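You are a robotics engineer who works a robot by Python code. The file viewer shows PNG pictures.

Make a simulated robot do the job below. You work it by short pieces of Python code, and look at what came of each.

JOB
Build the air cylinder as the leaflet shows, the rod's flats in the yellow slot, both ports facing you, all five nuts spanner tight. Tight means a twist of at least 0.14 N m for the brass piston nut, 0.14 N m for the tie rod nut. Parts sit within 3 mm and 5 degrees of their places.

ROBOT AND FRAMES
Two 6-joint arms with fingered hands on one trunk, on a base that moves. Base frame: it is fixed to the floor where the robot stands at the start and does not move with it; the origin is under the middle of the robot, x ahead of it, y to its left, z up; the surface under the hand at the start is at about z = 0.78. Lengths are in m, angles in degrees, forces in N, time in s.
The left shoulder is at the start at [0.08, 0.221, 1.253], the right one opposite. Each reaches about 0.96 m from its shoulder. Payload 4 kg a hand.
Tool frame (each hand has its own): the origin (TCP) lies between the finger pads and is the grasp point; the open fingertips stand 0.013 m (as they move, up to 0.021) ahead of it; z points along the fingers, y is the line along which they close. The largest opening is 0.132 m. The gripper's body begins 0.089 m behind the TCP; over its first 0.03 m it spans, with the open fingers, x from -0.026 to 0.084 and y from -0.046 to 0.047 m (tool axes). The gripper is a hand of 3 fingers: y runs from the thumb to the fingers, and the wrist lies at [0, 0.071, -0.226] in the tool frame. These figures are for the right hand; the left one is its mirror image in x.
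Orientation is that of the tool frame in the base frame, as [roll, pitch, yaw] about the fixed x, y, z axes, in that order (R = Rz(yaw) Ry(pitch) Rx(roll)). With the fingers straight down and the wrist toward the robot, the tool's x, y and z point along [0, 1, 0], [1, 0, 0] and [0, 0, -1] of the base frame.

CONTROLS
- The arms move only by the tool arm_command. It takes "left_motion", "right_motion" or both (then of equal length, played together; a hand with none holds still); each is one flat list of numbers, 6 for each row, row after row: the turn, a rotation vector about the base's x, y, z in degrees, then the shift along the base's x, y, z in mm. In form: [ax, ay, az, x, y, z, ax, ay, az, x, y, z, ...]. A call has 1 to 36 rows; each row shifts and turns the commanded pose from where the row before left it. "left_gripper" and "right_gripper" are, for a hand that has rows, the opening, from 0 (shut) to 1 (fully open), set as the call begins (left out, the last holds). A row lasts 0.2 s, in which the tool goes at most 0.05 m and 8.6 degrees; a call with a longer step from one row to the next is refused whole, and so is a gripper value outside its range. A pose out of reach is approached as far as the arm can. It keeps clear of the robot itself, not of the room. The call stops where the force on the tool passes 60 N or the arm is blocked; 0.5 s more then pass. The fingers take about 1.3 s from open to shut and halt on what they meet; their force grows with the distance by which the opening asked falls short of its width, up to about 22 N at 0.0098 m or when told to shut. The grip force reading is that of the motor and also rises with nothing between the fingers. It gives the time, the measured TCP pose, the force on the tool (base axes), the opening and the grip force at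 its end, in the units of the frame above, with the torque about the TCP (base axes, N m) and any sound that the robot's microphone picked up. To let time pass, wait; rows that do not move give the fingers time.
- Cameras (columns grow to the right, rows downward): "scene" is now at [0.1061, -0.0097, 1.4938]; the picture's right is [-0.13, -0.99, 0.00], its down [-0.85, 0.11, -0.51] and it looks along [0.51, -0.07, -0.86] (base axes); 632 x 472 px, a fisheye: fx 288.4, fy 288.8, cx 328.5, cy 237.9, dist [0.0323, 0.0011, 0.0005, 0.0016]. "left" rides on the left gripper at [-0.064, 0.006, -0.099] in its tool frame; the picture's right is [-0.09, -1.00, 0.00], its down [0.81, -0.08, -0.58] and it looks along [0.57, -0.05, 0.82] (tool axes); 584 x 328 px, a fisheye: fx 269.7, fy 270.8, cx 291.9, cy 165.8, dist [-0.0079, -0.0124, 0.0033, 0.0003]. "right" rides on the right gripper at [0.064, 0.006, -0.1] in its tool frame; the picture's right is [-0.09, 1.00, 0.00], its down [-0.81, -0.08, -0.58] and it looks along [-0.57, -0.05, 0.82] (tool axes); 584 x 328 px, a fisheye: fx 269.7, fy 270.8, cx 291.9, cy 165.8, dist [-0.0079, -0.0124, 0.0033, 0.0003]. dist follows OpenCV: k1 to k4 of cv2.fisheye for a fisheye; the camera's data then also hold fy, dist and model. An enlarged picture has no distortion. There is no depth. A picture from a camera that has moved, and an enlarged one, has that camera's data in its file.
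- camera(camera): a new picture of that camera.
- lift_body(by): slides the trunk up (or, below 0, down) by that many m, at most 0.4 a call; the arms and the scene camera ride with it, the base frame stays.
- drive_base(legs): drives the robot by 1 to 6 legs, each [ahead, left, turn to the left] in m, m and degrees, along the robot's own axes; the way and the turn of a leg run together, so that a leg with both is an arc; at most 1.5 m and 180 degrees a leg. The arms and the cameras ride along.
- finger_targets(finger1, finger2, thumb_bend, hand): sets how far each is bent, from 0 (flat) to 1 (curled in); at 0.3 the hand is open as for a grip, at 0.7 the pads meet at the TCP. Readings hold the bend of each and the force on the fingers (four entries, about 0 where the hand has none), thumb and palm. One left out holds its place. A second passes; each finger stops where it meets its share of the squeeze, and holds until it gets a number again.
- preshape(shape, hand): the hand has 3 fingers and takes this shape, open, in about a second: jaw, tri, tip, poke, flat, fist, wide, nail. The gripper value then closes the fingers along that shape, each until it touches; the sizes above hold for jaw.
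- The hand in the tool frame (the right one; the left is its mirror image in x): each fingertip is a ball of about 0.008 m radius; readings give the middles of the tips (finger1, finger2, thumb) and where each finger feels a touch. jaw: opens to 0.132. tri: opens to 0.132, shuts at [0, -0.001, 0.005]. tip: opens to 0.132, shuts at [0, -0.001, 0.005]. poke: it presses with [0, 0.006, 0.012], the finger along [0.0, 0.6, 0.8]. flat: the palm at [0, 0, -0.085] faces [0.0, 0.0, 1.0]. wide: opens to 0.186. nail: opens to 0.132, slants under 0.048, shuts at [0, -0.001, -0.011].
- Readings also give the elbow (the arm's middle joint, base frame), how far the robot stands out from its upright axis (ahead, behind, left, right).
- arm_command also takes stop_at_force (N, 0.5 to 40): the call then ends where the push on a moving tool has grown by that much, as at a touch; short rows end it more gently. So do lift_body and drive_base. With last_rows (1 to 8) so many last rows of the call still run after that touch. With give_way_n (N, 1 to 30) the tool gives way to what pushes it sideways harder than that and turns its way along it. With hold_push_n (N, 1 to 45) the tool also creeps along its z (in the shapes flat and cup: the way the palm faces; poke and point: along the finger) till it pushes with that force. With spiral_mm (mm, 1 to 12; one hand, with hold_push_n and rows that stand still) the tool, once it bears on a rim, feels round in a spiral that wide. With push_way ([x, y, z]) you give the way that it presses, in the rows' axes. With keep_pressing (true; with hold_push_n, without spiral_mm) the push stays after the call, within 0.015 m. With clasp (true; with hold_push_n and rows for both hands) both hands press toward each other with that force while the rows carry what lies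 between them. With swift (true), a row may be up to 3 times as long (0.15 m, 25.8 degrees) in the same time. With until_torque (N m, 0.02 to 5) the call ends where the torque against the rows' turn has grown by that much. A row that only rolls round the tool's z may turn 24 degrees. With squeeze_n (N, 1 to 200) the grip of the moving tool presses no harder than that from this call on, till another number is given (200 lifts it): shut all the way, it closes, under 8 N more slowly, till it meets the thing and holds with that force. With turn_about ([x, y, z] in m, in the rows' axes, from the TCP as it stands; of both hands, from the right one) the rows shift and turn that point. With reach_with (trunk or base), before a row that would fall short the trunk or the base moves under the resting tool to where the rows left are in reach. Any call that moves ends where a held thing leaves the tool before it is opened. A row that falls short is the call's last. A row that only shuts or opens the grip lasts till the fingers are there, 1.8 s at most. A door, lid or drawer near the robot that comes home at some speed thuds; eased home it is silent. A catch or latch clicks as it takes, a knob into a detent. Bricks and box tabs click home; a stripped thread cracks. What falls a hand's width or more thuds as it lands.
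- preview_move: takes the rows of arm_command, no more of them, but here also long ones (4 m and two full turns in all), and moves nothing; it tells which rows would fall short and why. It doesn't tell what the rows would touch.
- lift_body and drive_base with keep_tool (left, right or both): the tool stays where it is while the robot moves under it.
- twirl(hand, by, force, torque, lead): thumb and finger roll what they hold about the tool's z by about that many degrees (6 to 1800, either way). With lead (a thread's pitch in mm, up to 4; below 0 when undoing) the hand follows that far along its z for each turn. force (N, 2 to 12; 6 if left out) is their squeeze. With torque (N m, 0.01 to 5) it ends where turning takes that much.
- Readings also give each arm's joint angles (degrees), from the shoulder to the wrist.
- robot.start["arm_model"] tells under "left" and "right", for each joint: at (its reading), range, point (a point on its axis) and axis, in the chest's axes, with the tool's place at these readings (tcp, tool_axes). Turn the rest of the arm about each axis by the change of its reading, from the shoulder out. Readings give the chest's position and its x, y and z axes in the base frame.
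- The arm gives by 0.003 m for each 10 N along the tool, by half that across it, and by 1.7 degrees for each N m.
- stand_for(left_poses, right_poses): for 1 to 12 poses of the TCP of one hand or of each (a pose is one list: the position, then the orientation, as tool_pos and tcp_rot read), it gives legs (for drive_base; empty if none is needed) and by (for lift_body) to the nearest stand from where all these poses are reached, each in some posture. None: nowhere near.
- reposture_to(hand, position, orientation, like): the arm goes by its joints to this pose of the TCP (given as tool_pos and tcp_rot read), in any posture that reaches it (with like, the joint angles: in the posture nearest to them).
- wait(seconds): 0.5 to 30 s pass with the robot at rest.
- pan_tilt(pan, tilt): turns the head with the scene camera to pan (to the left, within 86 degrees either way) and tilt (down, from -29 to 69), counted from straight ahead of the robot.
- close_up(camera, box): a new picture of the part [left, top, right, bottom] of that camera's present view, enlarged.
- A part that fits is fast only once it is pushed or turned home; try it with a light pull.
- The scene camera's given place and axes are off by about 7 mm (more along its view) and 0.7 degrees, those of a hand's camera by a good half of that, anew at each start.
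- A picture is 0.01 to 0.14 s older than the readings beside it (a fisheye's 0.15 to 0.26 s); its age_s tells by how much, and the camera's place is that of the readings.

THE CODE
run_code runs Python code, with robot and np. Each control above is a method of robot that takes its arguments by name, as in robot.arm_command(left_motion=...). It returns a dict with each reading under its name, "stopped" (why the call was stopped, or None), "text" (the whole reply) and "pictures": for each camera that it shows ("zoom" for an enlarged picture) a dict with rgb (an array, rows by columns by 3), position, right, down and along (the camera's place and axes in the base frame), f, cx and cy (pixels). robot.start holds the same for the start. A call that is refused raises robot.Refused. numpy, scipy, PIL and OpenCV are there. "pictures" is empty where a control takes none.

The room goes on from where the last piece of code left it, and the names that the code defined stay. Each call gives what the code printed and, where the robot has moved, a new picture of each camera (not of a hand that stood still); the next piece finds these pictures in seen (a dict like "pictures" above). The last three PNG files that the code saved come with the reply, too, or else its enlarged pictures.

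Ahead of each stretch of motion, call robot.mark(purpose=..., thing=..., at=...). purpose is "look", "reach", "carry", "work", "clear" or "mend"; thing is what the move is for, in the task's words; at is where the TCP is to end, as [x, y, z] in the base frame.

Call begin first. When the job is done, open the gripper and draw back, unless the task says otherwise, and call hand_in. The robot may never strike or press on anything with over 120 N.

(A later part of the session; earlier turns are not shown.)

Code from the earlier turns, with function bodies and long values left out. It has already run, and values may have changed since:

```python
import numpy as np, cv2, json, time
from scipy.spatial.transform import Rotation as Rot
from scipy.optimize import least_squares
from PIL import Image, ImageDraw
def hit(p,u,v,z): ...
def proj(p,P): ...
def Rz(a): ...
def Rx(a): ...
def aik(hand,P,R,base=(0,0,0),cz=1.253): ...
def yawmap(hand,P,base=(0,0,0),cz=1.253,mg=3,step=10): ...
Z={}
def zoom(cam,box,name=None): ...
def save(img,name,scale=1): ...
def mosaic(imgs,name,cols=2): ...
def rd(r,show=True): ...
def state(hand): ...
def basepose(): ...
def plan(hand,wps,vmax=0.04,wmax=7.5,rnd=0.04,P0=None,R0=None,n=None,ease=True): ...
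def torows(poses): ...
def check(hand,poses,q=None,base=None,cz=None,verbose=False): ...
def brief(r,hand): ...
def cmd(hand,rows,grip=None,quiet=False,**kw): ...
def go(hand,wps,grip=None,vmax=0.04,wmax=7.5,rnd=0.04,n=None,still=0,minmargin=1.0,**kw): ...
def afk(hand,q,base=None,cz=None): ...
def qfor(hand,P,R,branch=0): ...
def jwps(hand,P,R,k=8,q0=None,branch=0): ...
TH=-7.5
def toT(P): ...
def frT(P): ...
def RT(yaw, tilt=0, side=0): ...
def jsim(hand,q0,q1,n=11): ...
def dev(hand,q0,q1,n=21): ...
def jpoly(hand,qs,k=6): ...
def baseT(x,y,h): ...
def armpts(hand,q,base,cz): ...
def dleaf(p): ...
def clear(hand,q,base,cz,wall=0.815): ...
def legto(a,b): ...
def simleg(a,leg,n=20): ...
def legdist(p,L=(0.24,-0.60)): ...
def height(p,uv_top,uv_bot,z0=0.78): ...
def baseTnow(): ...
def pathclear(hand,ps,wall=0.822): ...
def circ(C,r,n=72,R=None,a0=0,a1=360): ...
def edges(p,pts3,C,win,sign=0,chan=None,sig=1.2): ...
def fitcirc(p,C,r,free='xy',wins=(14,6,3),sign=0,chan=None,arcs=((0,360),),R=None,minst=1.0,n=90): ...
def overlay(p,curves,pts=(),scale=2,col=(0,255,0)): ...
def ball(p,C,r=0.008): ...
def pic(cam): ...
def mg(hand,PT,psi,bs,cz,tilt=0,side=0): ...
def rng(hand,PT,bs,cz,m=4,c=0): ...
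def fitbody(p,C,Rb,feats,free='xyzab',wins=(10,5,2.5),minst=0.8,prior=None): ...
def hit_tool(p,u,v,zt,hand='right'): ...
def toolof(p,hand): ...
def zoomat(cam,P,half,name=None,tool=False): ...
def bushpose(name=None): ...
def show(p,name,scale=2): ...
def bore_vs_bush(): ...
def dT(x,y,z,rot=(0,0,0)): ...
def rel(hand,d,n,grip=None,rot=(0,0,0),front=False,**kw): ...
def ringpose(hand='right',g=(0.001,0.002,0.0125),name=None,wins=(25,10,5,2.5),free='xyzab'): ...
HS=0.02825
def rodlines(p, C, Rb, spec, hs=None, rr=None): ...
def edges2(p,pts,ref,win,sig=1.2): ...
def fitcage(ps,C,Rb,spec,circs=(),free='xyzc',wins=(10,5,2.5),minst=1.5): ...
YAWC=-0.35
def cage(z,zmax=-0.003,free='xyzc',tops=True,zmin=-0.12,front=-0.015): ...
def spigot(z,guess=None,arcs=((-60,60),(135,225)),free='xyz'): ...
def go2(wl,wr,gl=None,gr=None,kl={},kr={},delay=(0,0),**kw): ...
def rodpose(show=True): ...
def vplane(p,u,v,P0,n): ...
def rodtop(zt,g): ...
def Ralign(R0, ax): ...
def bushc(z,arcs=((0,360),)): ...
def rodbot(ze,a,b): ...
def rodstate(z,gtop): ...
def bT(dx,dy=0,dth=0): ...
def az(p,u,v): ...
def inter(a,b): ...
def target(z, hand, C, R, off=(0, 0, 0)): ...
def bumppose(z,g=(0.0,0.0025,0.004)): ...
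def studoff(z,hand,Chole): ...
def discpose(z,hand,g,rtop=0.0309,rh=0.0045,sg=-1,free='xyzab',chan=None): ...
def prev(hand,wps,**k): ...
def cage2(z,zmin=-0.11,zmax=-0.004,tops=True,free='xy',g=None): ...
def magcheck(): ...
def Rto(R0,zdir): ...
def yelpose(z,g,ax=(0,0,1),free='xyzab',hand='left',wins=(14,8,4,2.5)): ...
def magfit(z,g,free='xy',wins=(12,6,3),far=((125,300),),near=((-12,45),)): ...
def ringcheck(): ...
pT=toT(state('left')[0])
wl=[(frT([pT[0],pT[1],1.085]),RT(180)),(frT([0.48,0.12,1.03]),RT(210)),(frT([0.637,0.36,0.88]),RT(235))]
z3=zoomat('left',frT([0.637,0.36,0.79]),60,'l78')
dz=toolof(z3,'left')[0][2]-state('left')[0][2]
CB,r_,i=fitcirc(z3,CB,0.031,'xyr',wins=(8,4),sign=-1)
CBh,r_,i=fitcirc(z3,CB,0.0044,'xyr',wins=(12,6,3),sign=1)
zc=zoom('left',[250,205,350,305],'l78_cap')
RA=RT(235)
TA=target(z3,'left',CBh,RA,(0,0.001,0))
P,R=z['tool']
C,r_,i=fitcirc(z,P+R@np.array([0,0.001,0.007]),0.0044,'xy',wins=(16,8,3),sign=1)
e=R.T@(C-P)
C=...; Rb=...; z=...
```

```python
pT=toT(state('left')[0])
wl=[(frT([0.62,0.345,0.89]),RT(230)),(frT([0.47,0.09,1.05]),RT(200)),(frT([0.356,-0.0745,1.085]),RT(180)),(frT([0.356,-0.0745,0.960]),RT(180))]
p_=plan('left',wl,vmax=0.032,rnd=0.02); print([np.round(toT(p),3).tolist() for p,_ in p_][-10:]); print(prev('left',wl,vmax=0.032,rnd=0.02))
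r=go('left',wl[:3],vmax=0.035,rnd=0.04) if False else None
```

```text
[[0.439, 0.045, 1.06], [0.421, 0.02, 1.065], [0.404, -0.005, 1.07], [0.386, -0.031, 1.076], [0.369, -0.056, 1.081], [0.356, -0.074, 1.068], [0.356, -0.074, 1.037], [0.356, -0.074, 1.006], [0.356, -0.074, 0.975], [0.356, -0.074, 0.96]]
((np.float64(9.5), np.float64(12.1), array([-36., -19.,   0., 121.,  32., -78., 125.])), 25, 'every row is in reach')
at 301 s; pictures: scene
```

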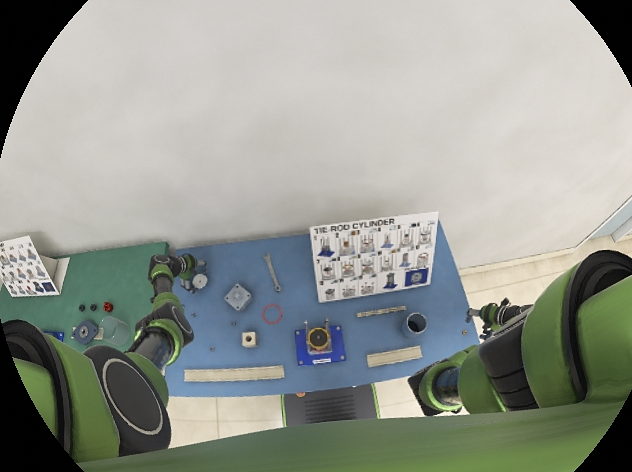

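```python
wl=[(frT([0.62,0.345,0.89]),RT(230)),(frT([0.47,0.09,1.05]),RT(200)),(frT([0.356,-0.0745,1.075]),RT(180)),(frT([0.356,-0.0745,1.045]),RT(180))]
r=go('left',wl,vmax=0.035,rnd=0.03)
def discoff(hand,tops,g0,zmin=-0.11,zmax=-0.004,loc=(0,0,0.02),half=110,**k):
    z=zoomat(hand,loc,half,tool=True); C,Rb,cv=discpose(z,hand,g0,**k); best=None
    for dx,dy in ((0,0),(2,0),(-2,0),(0,2),(0,-2),(2,2),(-2,-2),(2,-2),(-2,2)):
        spec=[(1,1,zmin,zmax,(1,-1)),(1,-1,zmin,zmax,(1,-1))]; circs=[(HS,HS,0,0.0031,0,350),(HS,-HS,0,0.0031,0,350)] if tops else []
        g=frT([0.353+dx/1000,(-0.0748 if hand=='left' else -0.072)+dy/1000,1.0178+z['tool'][0][2]-state(hand)[0][2]])
        Cc,Rc,i,cvc=fitcage([z],g,Rz(TH+YAWC),spec,circs,free='xy',wins=(10,6,3))
        if tops: Cc,Rc,i,cvc=fitcage([z],Cc,Rc,spec,circs,free='xyz',wins=(4,2.5))
        if best is None or i['inl']>best[0]: best=(i['inl'],Cc,cvc,i)
    d=toT(best[1]-C)*1000; print('cage',toT(best[1]),best[3],'disc',toT(C),'off',d.round(2)); save(overlay(z,cv+best[2],scale=1),'a.png'); return d
d=discoff('left',True,(0.0013,0.0011,0.0035))
if np.hypot(*d[:2])<3:
    P,R=state('left'); Pg=P+frT([d[0]/1000*0.7,d[1]/1000*0.7,0]); Pg[2]=0.959
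    r=go('left',[(Pg,RT(180))],vmax=0.022)
    d=discoff('left',False,(0.0013,0.0011,0.0035),zmin=-0.11,zmax=-0.02,loc=(0,0,0),half=125)
```

```text
t 305.9 stopped: None | left pos [0.3449, -0.123, 1.0453] rot [-179.9, 0.0, 172.7] F [-0.8, -0.4, -1.6] M [-0.02, 0.02, -0.02] open 0.055 grip 11.7 ff [5.8, 6.0, 0.0, 0.1, 11.5, 0.0] q [-36.2, -16.1, 0.0, 132.7, 31.2, -90.1, 133.9]
   > left_touch: [[-0.0091, 0.0299, 0.0055], [0.0113, 0.031, 0.0045], [0.0006, -0.0299, 0.0052]]
   > left joints allow a turn about the tool's z of: [40.0, -30.0]
   > stops so far: 1
disc in tool [0.0007 0.0012 0.0031] axis [ 0.0102 -0.0147  0.9998] {'med': 0.24, 'n': 109, 'inl': 96}
cage [ 0.3532 -0.0735  1.0187] {'med': 0.58, 'n': 110, 'inl': 80, 'rr': 0.004} disc [ 0.3544 -0.0763  1.0437] off [ -1.2    2.75 -24.93]
at 306 s; pictures: scene, left, a.png
```

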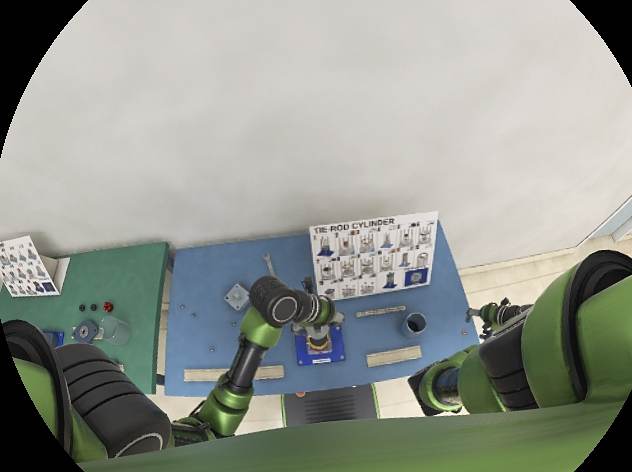

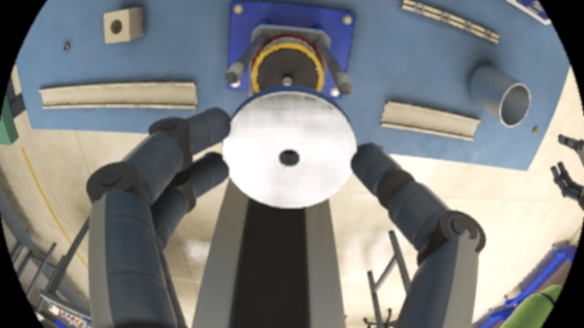

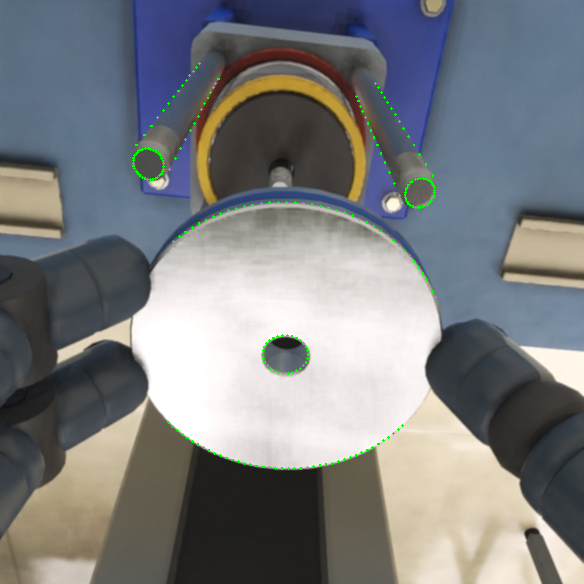

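```python
r=cmd('left',dT(-1.2,2.3,-8)+dT(0,0,-20)*3+dT(0,0,-12)+dT(0,0,-6))
d=discoff('left',False,(0.001,0.0011,0.0033),zmin=-0.11,zmax=-0.02,loc=(0,0,0),half=125)
```

```text
t 307.7 stopped: None | left pos [0.343, -0.1208, 0.9598] rot [-179.8, 0.1, 172.7] F [-0.3, -0.1, -1.6] M [0.0, 0.01, 0.02] open 0.055 grip 12.6 ff [5.6, 5.8, 0.0, 0.1, 11.4, 0.0] q [-35.9, -19.6, 0.0, 120.8, 32.3, -77.0, 125.5]
   > left_touch: [[-0.0088, 0.0299, 0.0049], [0.0106, 0.0318, 0.005], [0.0014, -0.0306, 0.0051]]
   > left joints allow a turn about the tool's z of: [50.0, -30.0]
   > stops so far: 1
disc in tool [0.001  0.0013 0.0035] axis [ 0.018  -0.0194  0.9997] {'med': 0.27, 'n': 106, 'inl': 83}
cage [ 0.3532 -0.0747  1.0191] {'med': 0.49, 'n': 50, 'inl': 47, 'rr': 0.004} disc [ 0.3532 -0.0749  0.9576] off [ 0.06  0.16 61.46]
at 308 s; pictures: scene, left, a.png
```

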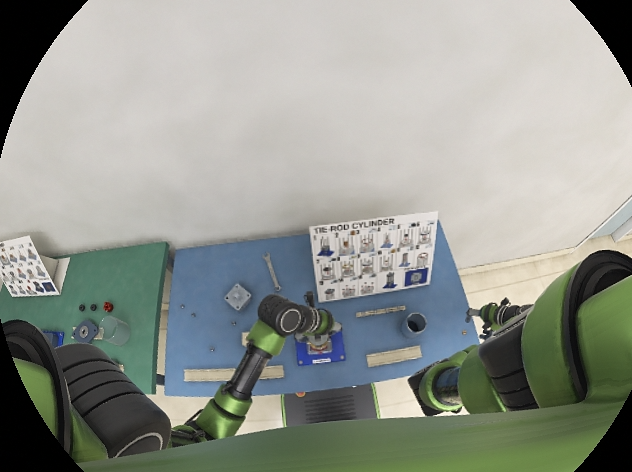

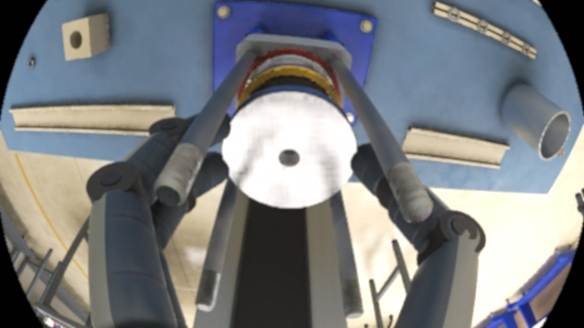

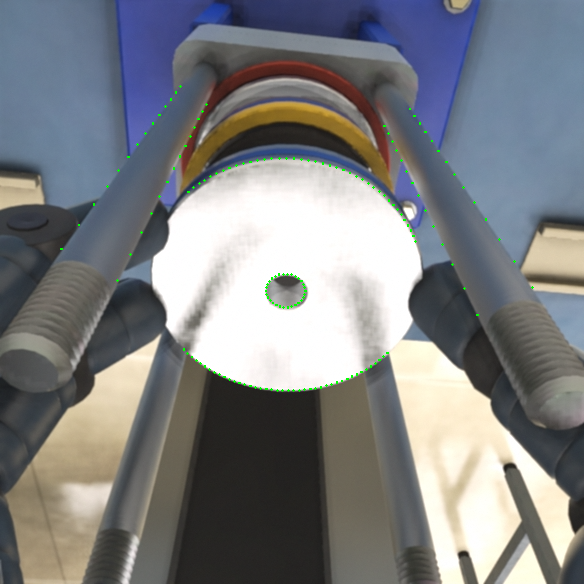

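```python
rows=dT(0,0,-3)+dT(0,0,-2)*4+dT(0,0,-4)*4+dT(0,0,-2)*2
r=cmd('left',rows,stop_at_force=3.5)
```

```text
t 310.7 stopped: stopped in row 11 (left hand): the force on the tool changed by as much as was asked; the commanded pose now lies on the row's line, as far along as the tool got | left pos [0.3431, -0.1207, 0.9325] rot [-179.9, 0.1, 172.7] F [-0.7, -0.3, -0.4] M [0.01, 0.0, -0.01] open 0.055 grip 12.4 ff [6.1, 6.1, 0.0, 0.0, 11.9, 0.0] q [-35.9, -19.9, 0.0, 116.3, 32.9, -73.1, 122.9]
   > left_touch: [[-0.009, 0.0294, 0.0051], [0.0113, 0.0309, 0.0055], [0.0009, -0.0299, 0.0036]]
   > left joints allow a turn about the tool's z of: [60.0, -30.0]
   > stops so far: 1
   > stopped in row 11 (left hand): the force on the tool changed by as much as was asked; the commanded pose now lies on the row's line, as far along as the tool got
at 311 s; pictures: scene, left
```

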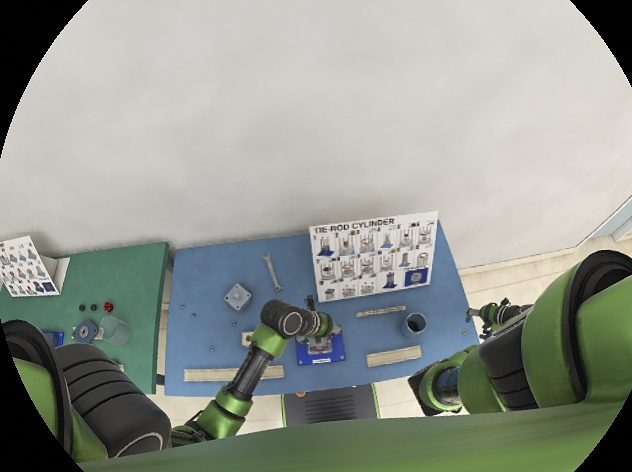

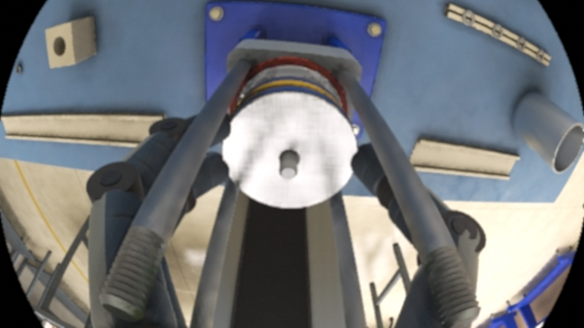

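```python
robot.mark(purpose='clear',thing='second piston half',at=[float(x) for x in frT([0.356,-0.075,1.08])])
r=cmd('left',[0.0]*6*2,grip=0.55,squeeze_n=200)
z=zoomat('left',[0,0,0.004],85,'l81',tool=True); C,Rb,cv=discpose(z,'left',(0.001,0.0012,0.004)); print(toT(C),toT(Rb[:,2]))
z2=zoomat('left',[0,0,-0.002],22,'l82',tool=True)
zn=zoomat('right',frT([0.301,-0.597,0.785]),18,'r82')
```

```text
t 312.0 stopped: None | left pos [0.3428, -0.1212, 0.9321] rot [-179.8, 0.1, 172.7] F [0.1, 0.6, -0.8] M [0.0, 0.03, 0.0] open 0.0718 grip 0.1 ff [0.1, 0.1, 0.0, 0.0, 0.0, 0.0] q [-36.0, -19.8, 0.0, 116.2, 32.9, -73.0, 123.0]
   > left_mean force: [0.05, 0.16, 0.12]
   > right_mean force: [0.07, 0.2, -0.11]
   > left joints allow a turn about the tool's z of: [60.0, -30.0]
   > stops so far: 1
disc in tool [0.0008 0.0012 0.0028] axis [-0.0001  0.0018  1.    ] {'med': 0.23, 'n': 91, 'inl': 80}
[ 0.3531 -0.0752  0.9295] [-0.001  -0.0002 -1.    ]
at 312 s; pictures: scene, left, 624_zoom.png, 625_zoom.png, 627_zoom.png
```

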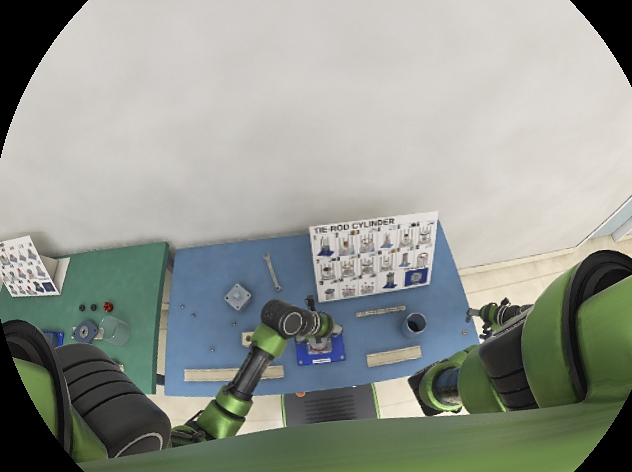

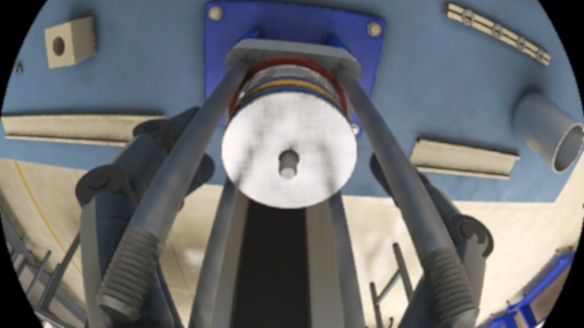

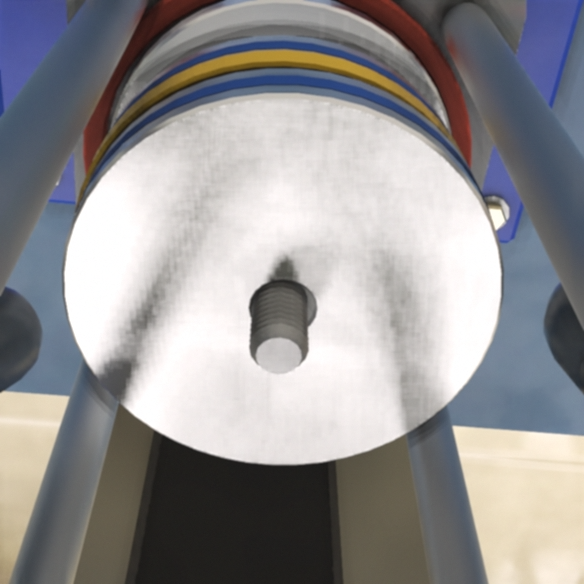

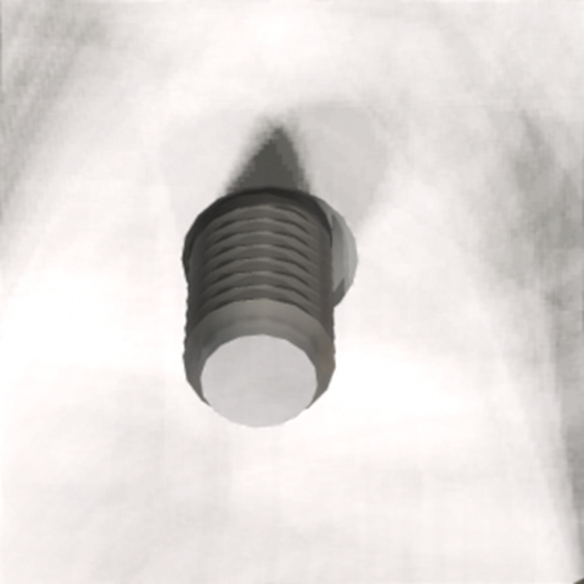

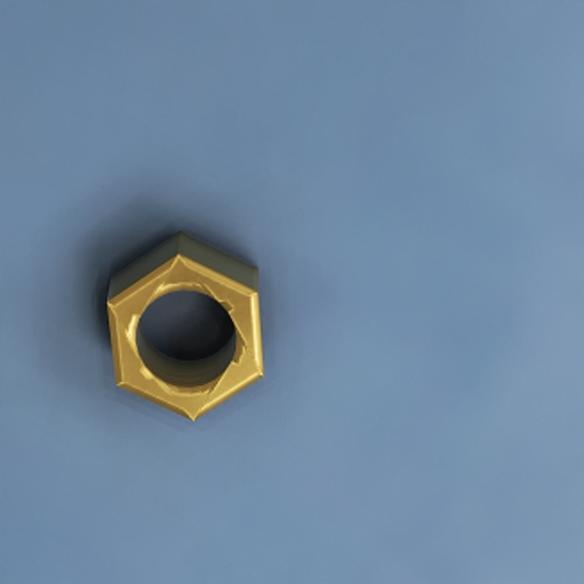

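```python
def hexfrom(z,pts,zt):
    Q=np.array([hit(z,u,v,zt) for u,v in pts]); c=Q.mean(0); d=np.array([toT(q-c) for q in Q]); a=np.degrees(np.angle(np.exp(6j*np.arctan2(d[:,1],d[:,0])).mean()))/6
    print('nut',toT(c),'R',np.hypot(d[:,0],d[:,1]).mean().round(5),'corner dir',round(a,1)); return c,a
dz=toolof(zn,'right')[0][2]-state('right')[0][2]
Cn,an=hexfrom(zn,[(179,254),(258,291),(263,377),(193,420),(116,386),(108,304)],0.7804+0.0065+dz)
print('height',height(zn,hit(zn,179,254,0.7869+dz),181,233) if False else '')
a=hit(zn,181,233,0.7804+dz); print(toT(a),[toT(hit(zn,179,254,0.7804+dz+h)) for h in (0.005,0.0065,0.008)])
robot.mark(purpose='reach',thing='brass nut',at=[float(Cn[0]),float(Cn[1]),0.785])
r=rd(robot.preshape(shape='nail',hand='right'),False); print(r['right_fingertips'],r['right_opening'],r['right_bend'])
```

```text
nut [ 0.3077 -0.5903  0.7888] R 0.00748 corner dir 3.4
height 
[ 0.3116 -0.5963  0.7823] [array([ 0.3116, -0.5961,  0.7873]), array([ 0.3118, -0.5966,  0.7888]), array([ 0.312 , -0.597 ,  0.7903])]
[[0.0125, 0.0723, 0.0066], [-0.0124, 0.0719, 0.0066], [-0.0003, -0.0739, 0.0047]] 0.1317 [0.31, 0.31, 0.29]
at 313 s; pictures: scene, right
```

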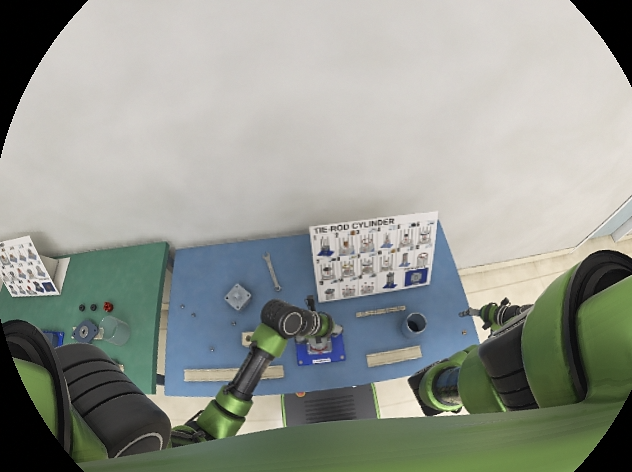

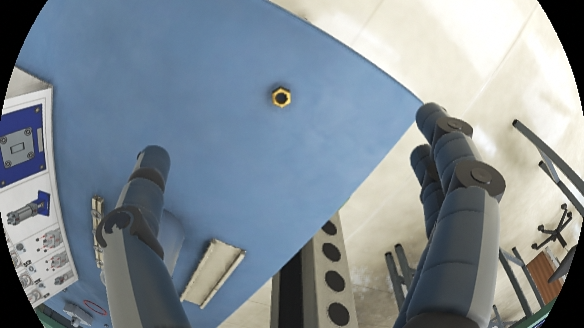

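```python
Rn_=RT(-56.6); Tn=target(zn,'right',Cn,Rn_,(0,0.003,0)); Tn[2]=0.805; print(toT(Tn))
pT=toT(state('left')[0])
wl=[(frT([pT[0],pT[1],1.085]),RT(180)),(frT([0.47,0.04,1.05]),RT(190)),(frT([0.66,0.08,0.90]),RT(196))]
wr=[(Tn,Rn_)]
print(prev('left',wl,rnd=0.03),prev('right',wr)); print([np.round(toT(p),3).tolist() for p,_ in plan('left',wl,rnd=0.03)][2:8])
r=go2(wl,wr,gr=0.15,kl=dict(rnd=0.03),kr=dict(vmax=0.008)); print(r['right_fingertips'],r['right_bend'])
z=zoomat('right',[0,0,0.0],60,'r83',tool=True)
zsp=zoomat('left',frT([0.65,0.075,0.783]),100,'l83')
```

```text
[ 0.3126 -0.5914  0.805 ]
((np.float64(11.3), np.float64(10.7), array([  0.,  18.,   0.,  69.,  39., -78., 100.])), 15, 'every row is in reach') ((np.float64(15.2), np.float64(6.7), array([ 73.,  -2.,   0.,  79.,  38., -89.,  69.])), 2, 'every row is in reach')
[[0.356, -0.075, 0.991], [0.356, -0.075, 1.03], [0.357, -0.074, 1.069], [0.382, -0.049, 1.077], [0.408, -0.022, 1.069], [0.435, 0.005, 1.061]]
t 316.6 stopped: None | left pos [0.6643, -0.0065, 0.9002] rot [179.8, -0.6, -171.7] F [0.4, 0.2, -0.6] M [-0.03, -0.01, 0.0] open 0.0719 grip 0.0 ff [0.1, 0.0, 0.0, 0.0, 0.0, 0.0] q [0.5, 17.8, 0.0, 70.0, 39.2, -78.9, 100.7]
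   > left joints allow a turn about the tool's z of: [280.0, -60.0]
   > right joints allow a turn about the tool's z of: [90.0, -260.0]
   > stops so far: 1
t 316.6 stopped: None | right pos [0.2311, -0.6277, 0.8065] rot [179.7, 0.2, -64.1] F [-0.1, 0.3, 0.4] M [0.0, -0.07, -0.02] open 0.02 grip 0.1 ff [0.0, 0.1, 0.0, 0.0, 0.0, 0.0] q [73.3, -2.4, 0.0, 79.4, 37.8, -90.3, 69.0]
   > left joints allow a turn about the tool's z of: [280.0, -60.0]
   > right joints allow a turn about the tool's z of: [90.0, -260.0]
   > stops so far: 1
[[0.0116, 0.0193, -0.0105], [-0.012, 0.0188, -0.0106], [0.0, -0.0186, -0.0128]] [0.69, 0.7, 0.48]
at 317 s; pictures: scene, right, left, 635_zoom.png, 637_zoom.png
```

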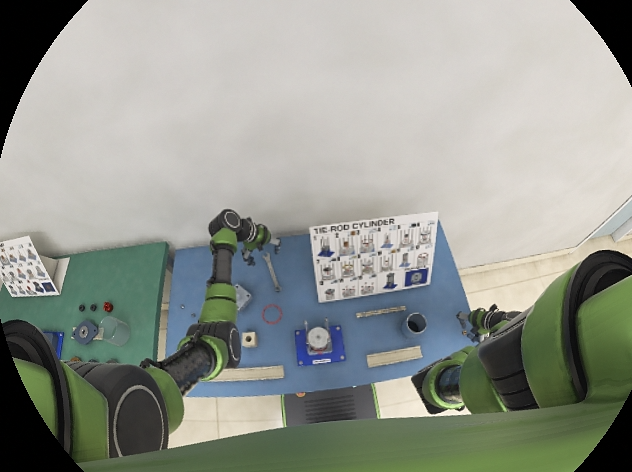

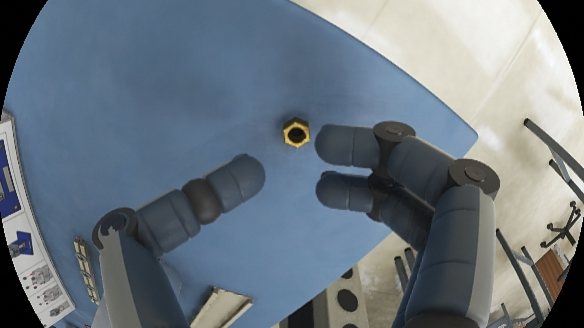

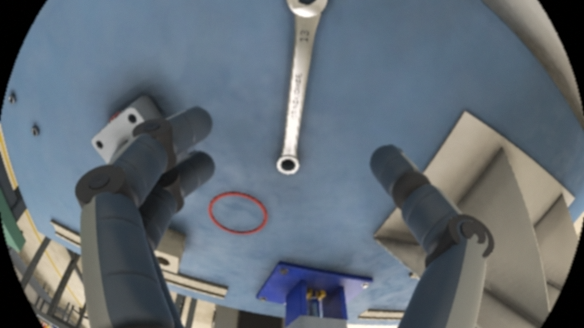

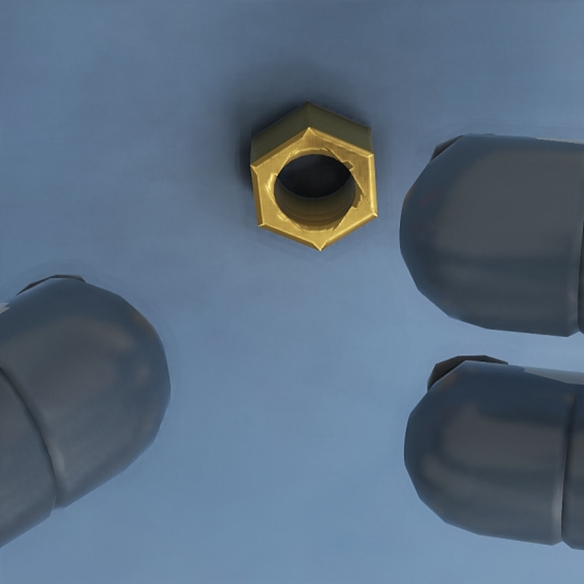

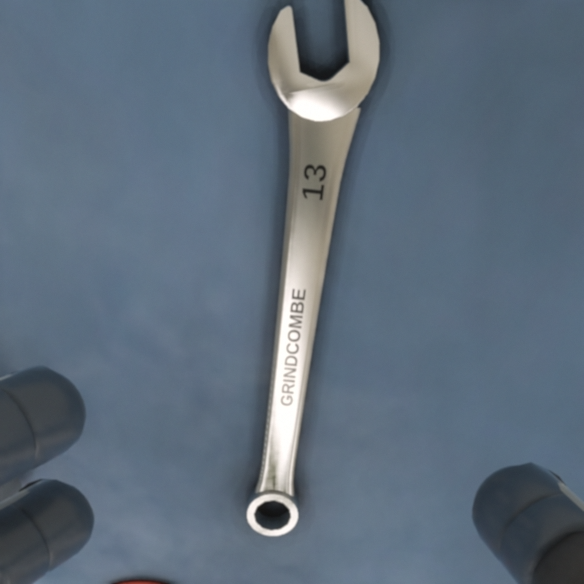

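```python
zsl=zoom('left',[296,278,336,318],'l84_slot'); zr=zoom('left',[272,148,304,180],'l84_ring')
dz=z['tool'][0][2]-state('right')[0][2]
Cn,an=hexfrom(z,[(309,127),(373,153),(377,215),(321,250),(260,226),(252,165)],0.7804+0.0065+dz); P,R=z['tool']; print(R.T@(Cn-P))
zo=zoom('left',[275,0,340,40],'l84_open')
```

```text
nut [ 0.3076 -0.5902  0.7874] R 0.00746 corner dir 4.1
[0.0003 0.0026 0.0196]
at 317 s; pictures: 639_zoom.png, 640_zoom.png, 641_zoom.png
```

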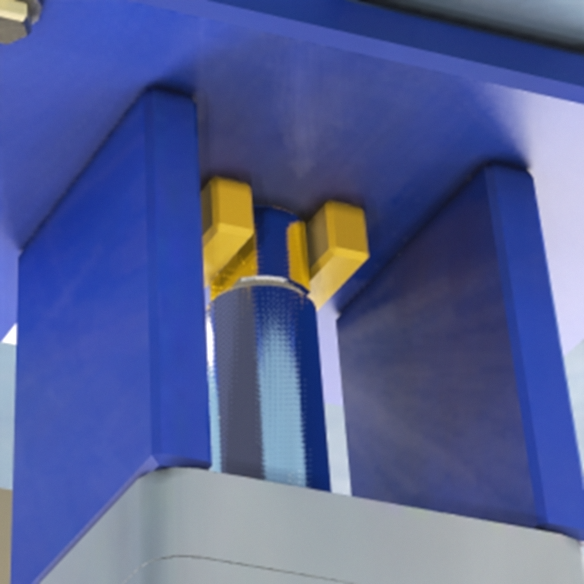

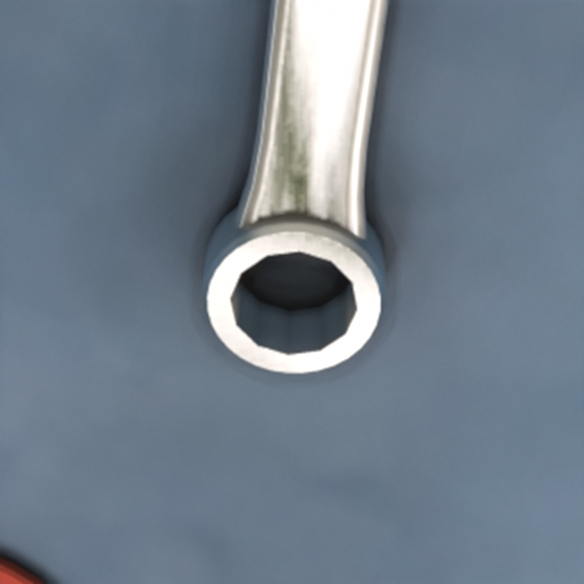

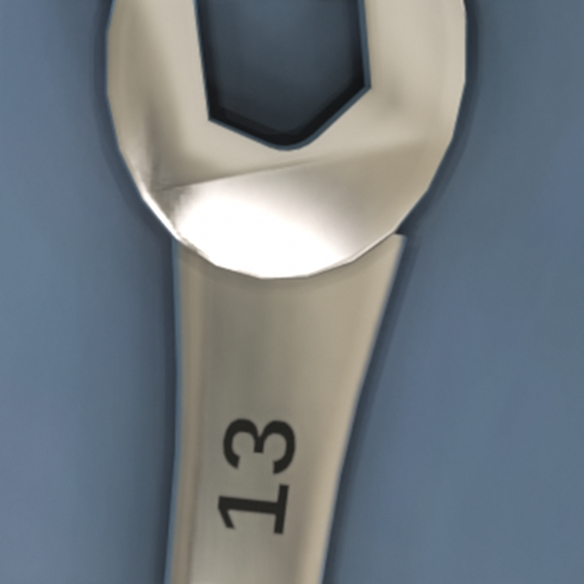

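```python
dzl=toolof(zr,'left')[0][2]-state('left')[0][2]; zb=0.7804+dzl
for h in (0.005,0.007,0.009):
    Q=np.array([hit(zr,u,v,zb+h) for u,v in [(297,251),(330,260),(351,281),(357,306),(347,332),(321,349),(289,354),(259,344),(238,324),(232,297),(242,272),(267,255)]]); c=Q.mean(0)
    print(h,toT(c),np.linalg.norm(Q-c,axis=1).round(4))
    print('   outer',np.linalg.norm(hit(zr,207,302,zb+h)-hit(zr,381,303,zb+h)).round(4),'bottom far edge',toT(hit(zr,292,311,zb)),'top far edge',toT(hit(zr,289,354,zb+h)))
for nm,(u,v) in dict(jawL_in=(211,118),jawR_in=(369,86),apex=(286,150),jawL2=(197,2),jawR2=(360,2)).items(): print(nm,toT(hit(zo,u,v,zb+0.006)))
for v in (130,200,260,330,400,470):
    row=zsp['rgb'][v].astype(int); m=np.where((row[:,0]-row[:,2])>-8)[0]; m=m[(m>240)&(m<380)]
    a,b_=hit(zsp,m.min(),v,zb+0.004),hit(zsp,m.max(),v,zb+0.004); print(v,toT((a+b_)/2),np.linalg.norm(a-b_).round(4))
for nm,(u,v) in dict(tipL=(288,6),tipR=(350,0),headL=(268,50),headR=(380,45)).items(): print(nm,toT(hit(zsp,u,v,zb+0.006)))
save(Z['l50'],'a.png') ; p=Z['l57']
zz=zoom('scene',[258,248,290,298],'s84')
```

```text
0.005 [0.5775 0.0536 0.7854] [0.0075 0.0075 0.0075 0.0075 0.0077 0.0077 0.0077 0.0076 0.0075 0.0075 0.0076 0.0076]
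   outer 0.0208 bottom far edge [0.5729 0.0522 0.7804] top far edge [0.5701 0.0514 0.7854]
0.007 [0.5789 0.0541 0.7874] [0.0074 0.0075 0.0074 0.0075 0.0076 0.0076 0.0077 0.0075 0.0074 0.0074 0.0075 0.0075]
   outer 0.0206 bottom far edge [0.5729 0.0522 0.7804] top far edge [0.5715 0.0519 0.7874]
0.009 [0.5802 0.0545 0.7894] [0.0073 0.0074 0.0073 0.0074 0.0076 0.0075 0.0076 0.0074 0.0074 0.0073 0.0074 0.0074]
   outer 0.0205 bottom far edge [0.5729 0.0522 0.7804] top far edge [0.5729 0.0524 0.7894]
jawL_in [0.7189 0.0992 0.7864]
jawR_in [0.7257 0.0879 0.7864]
apex [0.7192 0.0925 0.7864]
jawL2 [0.7257 0.1032 0.7864]
jawR2 [0.7305 0.0909 0.7864]
130 [0.7084 0.0883 0.7844] 0.0186
200 [0.6907 0.0837 0.7844] 0.0151
260 [0.6737 0.0794 0.7844] 0.0146
330 [0.6517 0.0734 0.7844] 0.0139
400 [0.6266 0.0668 0.7844] 0.0134
470 [0.5976 0.0594 0.7844] 0.014
tipL [0.7306 0.1074 0.7864]
tipR [0.7375 0.093  0.7864]
headL [0.7202 0.109  0.7864]
headR [0.7319 0.0816 0.7864]
at 317 s; pictures: a.png
```

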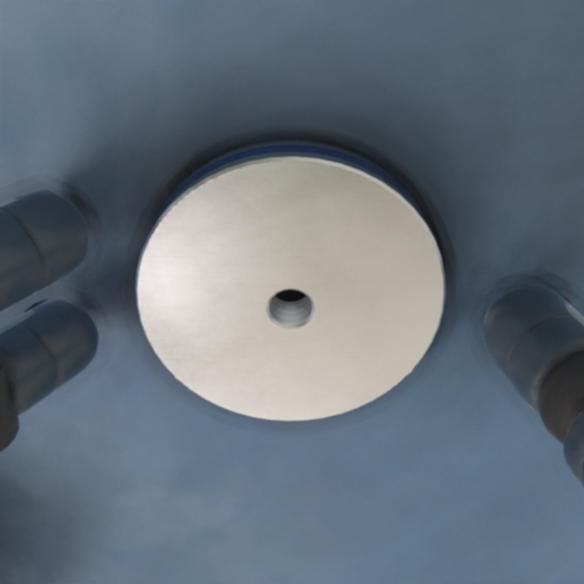

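```python
r=cmd('right',dT(0,0,-10)+dT(0,0,-8)+dT(0,0,-4)+dT(0,0,-2)*2+[0.0]*6*2,hold_push_n=3); print(r['right_fingertips'])
z=zoomat('right',[0,0.002,-0.008],45,'r85',tool=True)
```

```text
t 318.6 stopped: None | right pos [0.233, -0.6269, 0.7784] rot [179.9, 0.0, -63.9] F [-0.7, 0.2, 4.5] M [0.04, -0.05, -0.01] open 0.0197 grip 0.0 ff [0.0, 0.1, 0.1, 0.0, 4.3, 0.2] q [73.2, -0.6, 0.0, 72.4, 38.1, -86.2, 65.9]
   > left_mean force: [0.29, 0.19, 0.0]
   > right_mean force: [0.53, 0.94, 5.07]
   > right_touch: [-, -, [0.0005, -0.0164, -0.0008]]
   > right joints allow a turn about the tool's z of: [90.0, -260.0]
   > stops so far: 1
[[0.0116, 0.0193, -0.0105], [-0.012, 0.0188, -0.0106], [-0.0006, -0.0183, -0.0121]]
at 319 s; pictures: scene, right, 645_zoom.png
```

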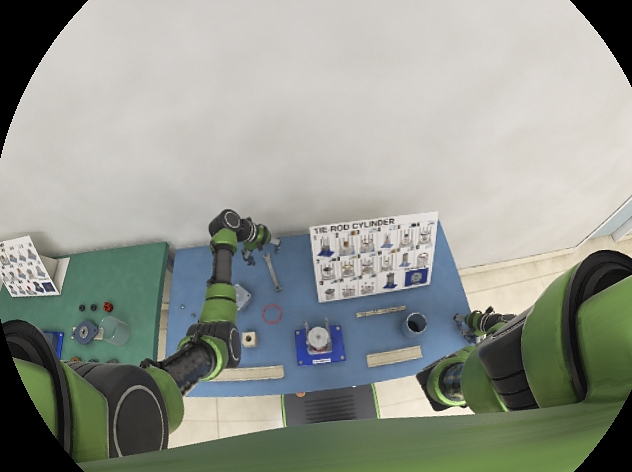

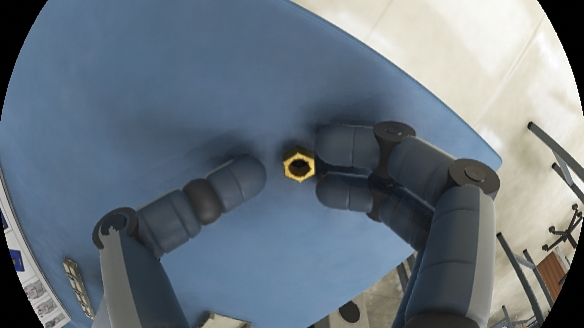

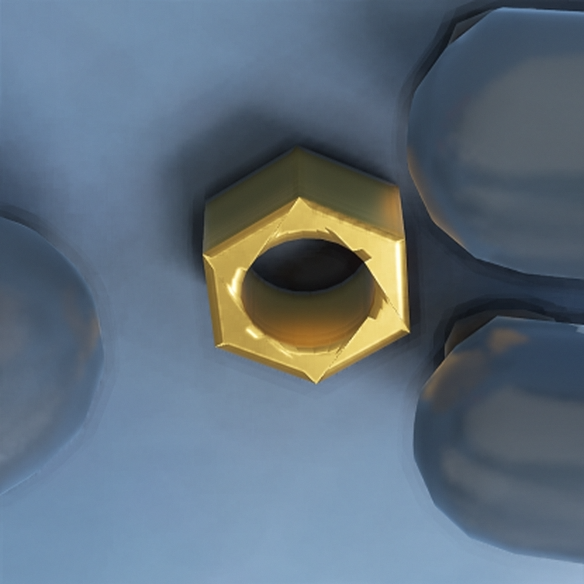

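```python
r=cmd('right',[0.0]*6*5,grip=0,squeeze_n=5,hold_push_n=3); print(r['right_fingertips'])
z=zoomat('right',[0,0.002,-0.008],45,'r86',tool=True)
robot.mark(purpose='carry',thing='brass nut onto the rod stud',at=[float(x) for x in frT([0.354,-0.072,0.937])])
r=cmd('right',dT(0,0,1)*4+dT(0,0,2)*2); print(r['right_fingertips'])
z=zoomat('right',[0,0.002,-0.008],45,'r87',tool=True)
```

```text
t 320.4 stopped: None | right pos [0.2327, -0.6267, 0.7779] rot [179.8, 0.1, -63.9] F [0.8, 0.1, 2.9] M [-0.02, 0.02, -0.02] open 0.002 grip 4.9 ff [3.9, 3.6, 0.1, 0.0, 5.1, 0.0] q [73.1, -0.7, 0.0, 72.5, 37.9, -86.2, 66.0]
   > left_mean force: [-0.15, -0.21, -0.15]
   > right_mean force: [0.12, -0.48, 2.79]
   > right_touch: [[0.0067, 0.0047, -0.0036], [-0.0082, 0.0041, -0.0057], [-0.0001, -0.004, -0.0081]]
   > right joints allow a turn about the tool's z of: [90.0, -260.0]
   > stops so far: 1
[[0.0114, 0.0094, -0.0115], [-0.0121, 0.009, -0.011], [0.0006, -0.0111, -0.0128]]
t 321.9 stopped: None | right pos [0.232, -0.6262, 0.7849] rot [179.8, 0.1, -63.9] F [0.2, 0.2, -1.2] M [-0.02, -0.03, 0.0] open 0.0009 grip 5.1 ff [3.8, 3.9, 0.0, 0.1, 4.0, 0.0] q [73.2, -1.2, 0.0, 74.3, 37.9, -87.3, 66.7]
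   > right_touch: [[0.0078, 0.0038, -0.0035], [-0.0073, 0.0033, -0.004], [-0.0003, -0.0024, -0.0091]]
   > right joints allow a turn about the tool's z of: [90.0, -260.0]
   > stops so far: 1
[[0.0114, 0.0094, -0.0115], [-0.0116, 0.0085, -0.011], [-0.0002, -0.0076, -0.0133]]
at 322 s; pictures: scene, right, 649_zoom.png, 652_zoom.png
```

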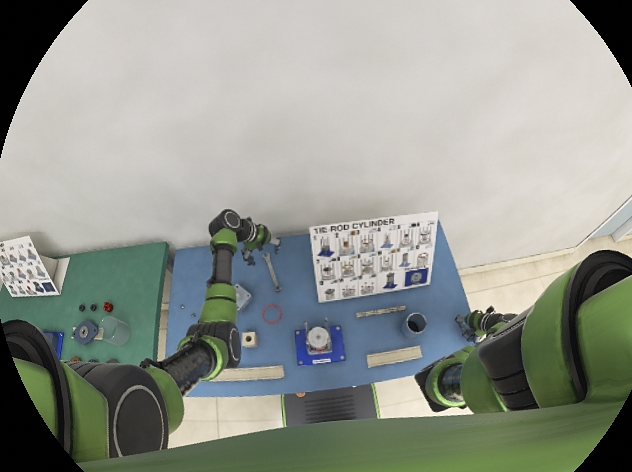

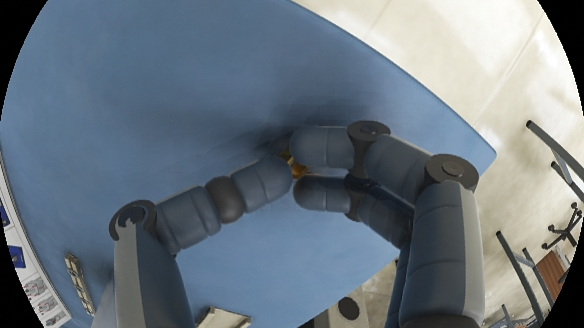

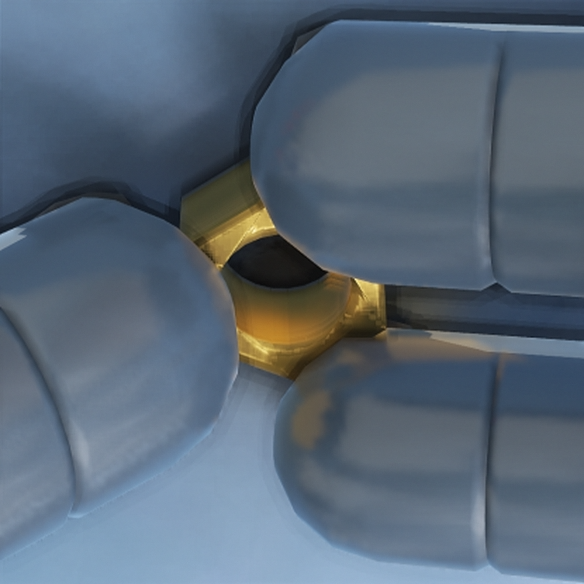

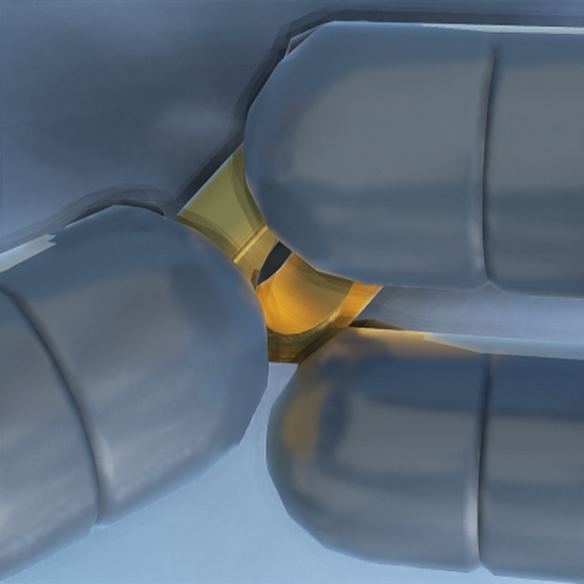

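```python
a=Image.fromarray(Z['r87']['rgb']).crop((140,110,420,390)).resize((1120,1120),Image.BICUBIC); a.save('a.png')
zl=zoomat('scene',state('right')[0],10,'s87'); save(zl,'b.png')
```

```text
at 322 s; pictures: a.png, b.png
```

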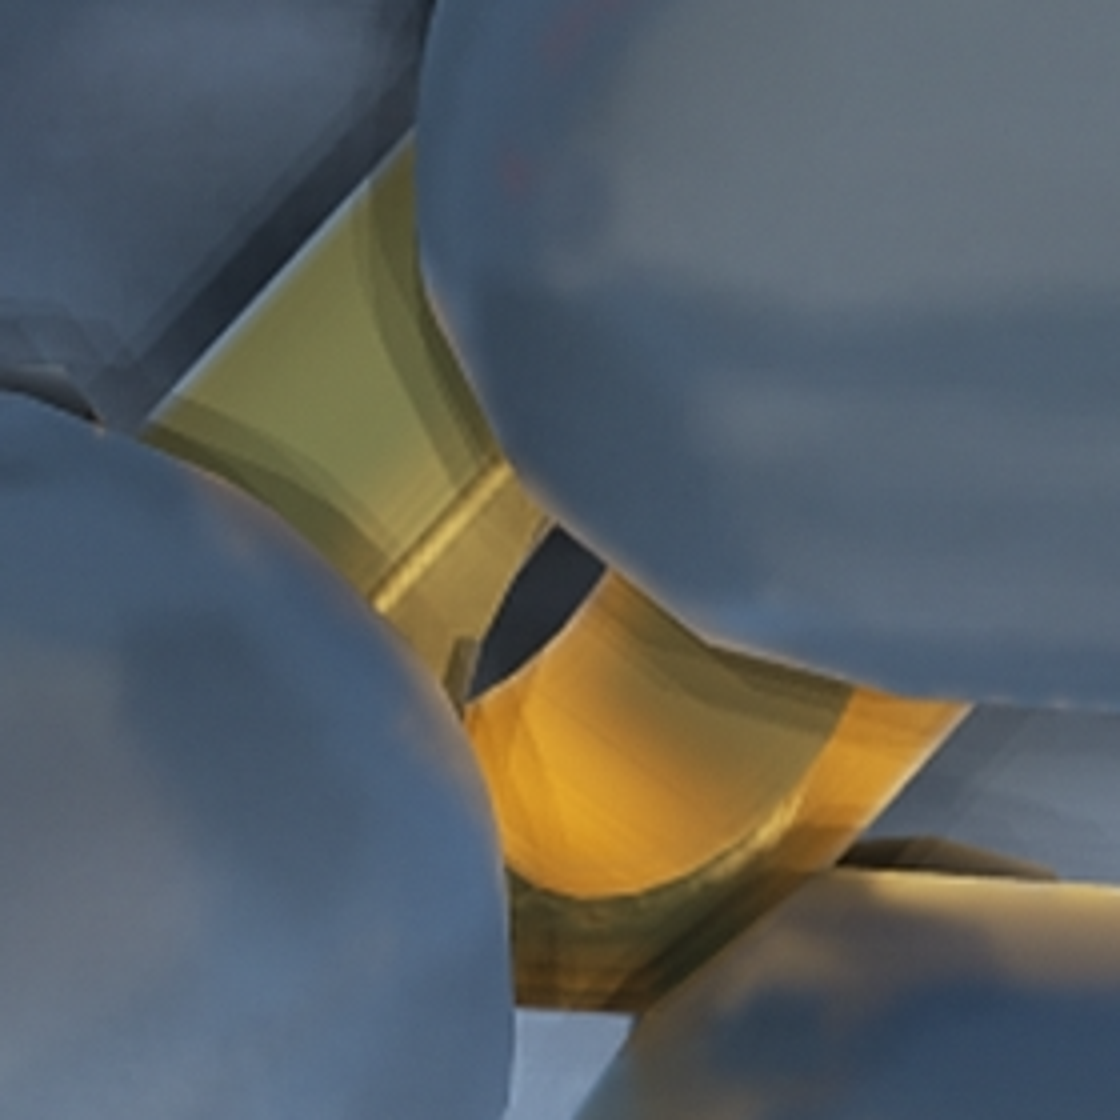

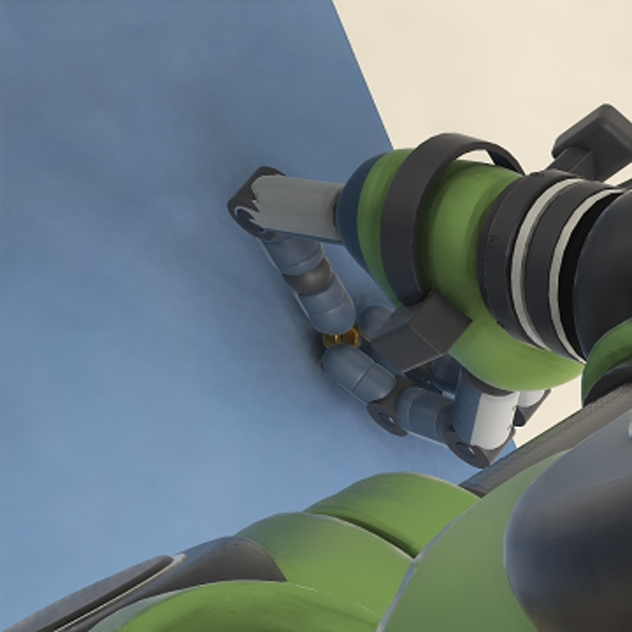

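```python
def hexcurves(C,Rb,h=0.0065,Rr=0.0075,rh=0.004):
    V=lambda k,zz:C+Rb@np.array([Rr*np.cos(np.radians(60*k)),Rr*np.sin(np.radians(60*k)),zz])
    d={}
    for k in range(6):
        for nm,zz in (('t',-h/2),('b',h/2)): d['%s%d'%(nm,k)]=np.linspace(V(k,zz),V(k+1,zz),25)
        d['v%d'%k]=np.linspace(V(k,-h/2),V(k,h/2),15)
    d['ht']=circ(C+Rb@np.array([0,0,-h/2]),rh,120,Rb); d['hb']=circ(C+Rb@np.array([0,0,h/2]),rh,120,Rb)
    return d
def ptdist(uv,p):
    a=uv[:-1]; e=uv[1:]-a; t=np.clip(((p-a)*e).sum(1)/(e*e).sum(1),0,1); dd=np.linalg.norm(a+e*t[:,None]-p,axis=1); k=dd.argmin()
    return dd[k]*np.sign(e[k,0]*(p-a[k])[1]-e[k,1]*(p-a[k])[0])
def hexfit(z,obs,g,rv0=(0,0,0),dims=None,zprior=None,R=None,P=None):
    if P is None: P,R=z['tool']
    def un(x): 
        return P+R@(x[:3]/1000),R@Rot.from_rotvec(x[3:6],degrees=True).as_matrix(),(dims or dict(h=x[6]/1000,rh=x[7]/1000))
    def f(x):
        C,Rb,dm=un(x); cv=hexcurves(C,Rb,**dm); res=[]
        for k,pts in obs.items():
            uv=proj(z,cv[k]); res+=[ptdist(uv,np.array(p,float)) for p in pts]
        if zprior: res.append((x[2]-zprior[0])/zprior[1])
        return res
    s=least_squares(f,np.r_[np.array(g)*1000,rv0,[] if dims else [6.5,4.0]],loss='soft_l1'); C,Rb,dm=un(s.x)
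    print('centre',s.x[:3].round(2),'rot',s.x[3:6].round(1),'axis',(R.T@Rb[:,2]).round(3),dm,'rms',np.sqrt(np.mean(np.square(s.fun))).round(2)); return C,Rb,dm
z=Z['r85']
obs={'t5':[(208,254),(295,200)],'t0':[(308,200),(398,238)],'t1':[(404,250),(409,325)],'t2':[(400,339),(325,379)],'t3':[(305,380),(225,350)],'t4':[(215,335),(204,265)],'b5':[(210,199),(292,151)],'b0':[(308,150),(392,186)],'ht':[(305,238),(243,295),(315,352),(377,295),(262,255),(355,255)],'hb':[(305,291),(270,280),(345,280)]}
C,Rb,dm=hexfit(z,obs,(0,0.0035,-0.005))
z=Z['r87']; q=lambda L:[(u/4+140-0.4,v/4+110-0.4) for u,v in L]
obs={'b5':q([(150,420),(280,272),(412,130)]),'t5':q([(378,603),(505,465)]),'ht':q([(556,525),(505,595),(470,700),(505,865),(600,900),(720,870),(800,795),(852,688)]),'hb':q([(606,568),(545,645),(472,703)]),'t2':q([(975,705),(838,865)]),'t3':q([(515,1005),(635,1012)])}
Cn,Rnb,_=hexfit(z,obs,(0,0.002,-0.005),rv0=(25,0,0),dims=dm)
save(overlay(z,list(hexcurves(Cn,Rnb,**dm).values())),'a.png')
```

```text
centre [-0.81  3.17 -4.07] rot [-0.6 -1.1  0.1] axis [-0.02  0.01  1.  ] {'h': np.float64(0.006778217349581152), 'rh': np.float64(0.004386684094714705)} rms 1.31
centre [-0.8   1.24 -2.47] rot [35.7  0.6  0.9] axis [ 0.014 -0.583  0.812] {'h': np.float64(0.006778217349581152), 'rh': np.float64(0.004386684094714705)} rms 1.04
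at 322 s; pictures: a.png
```

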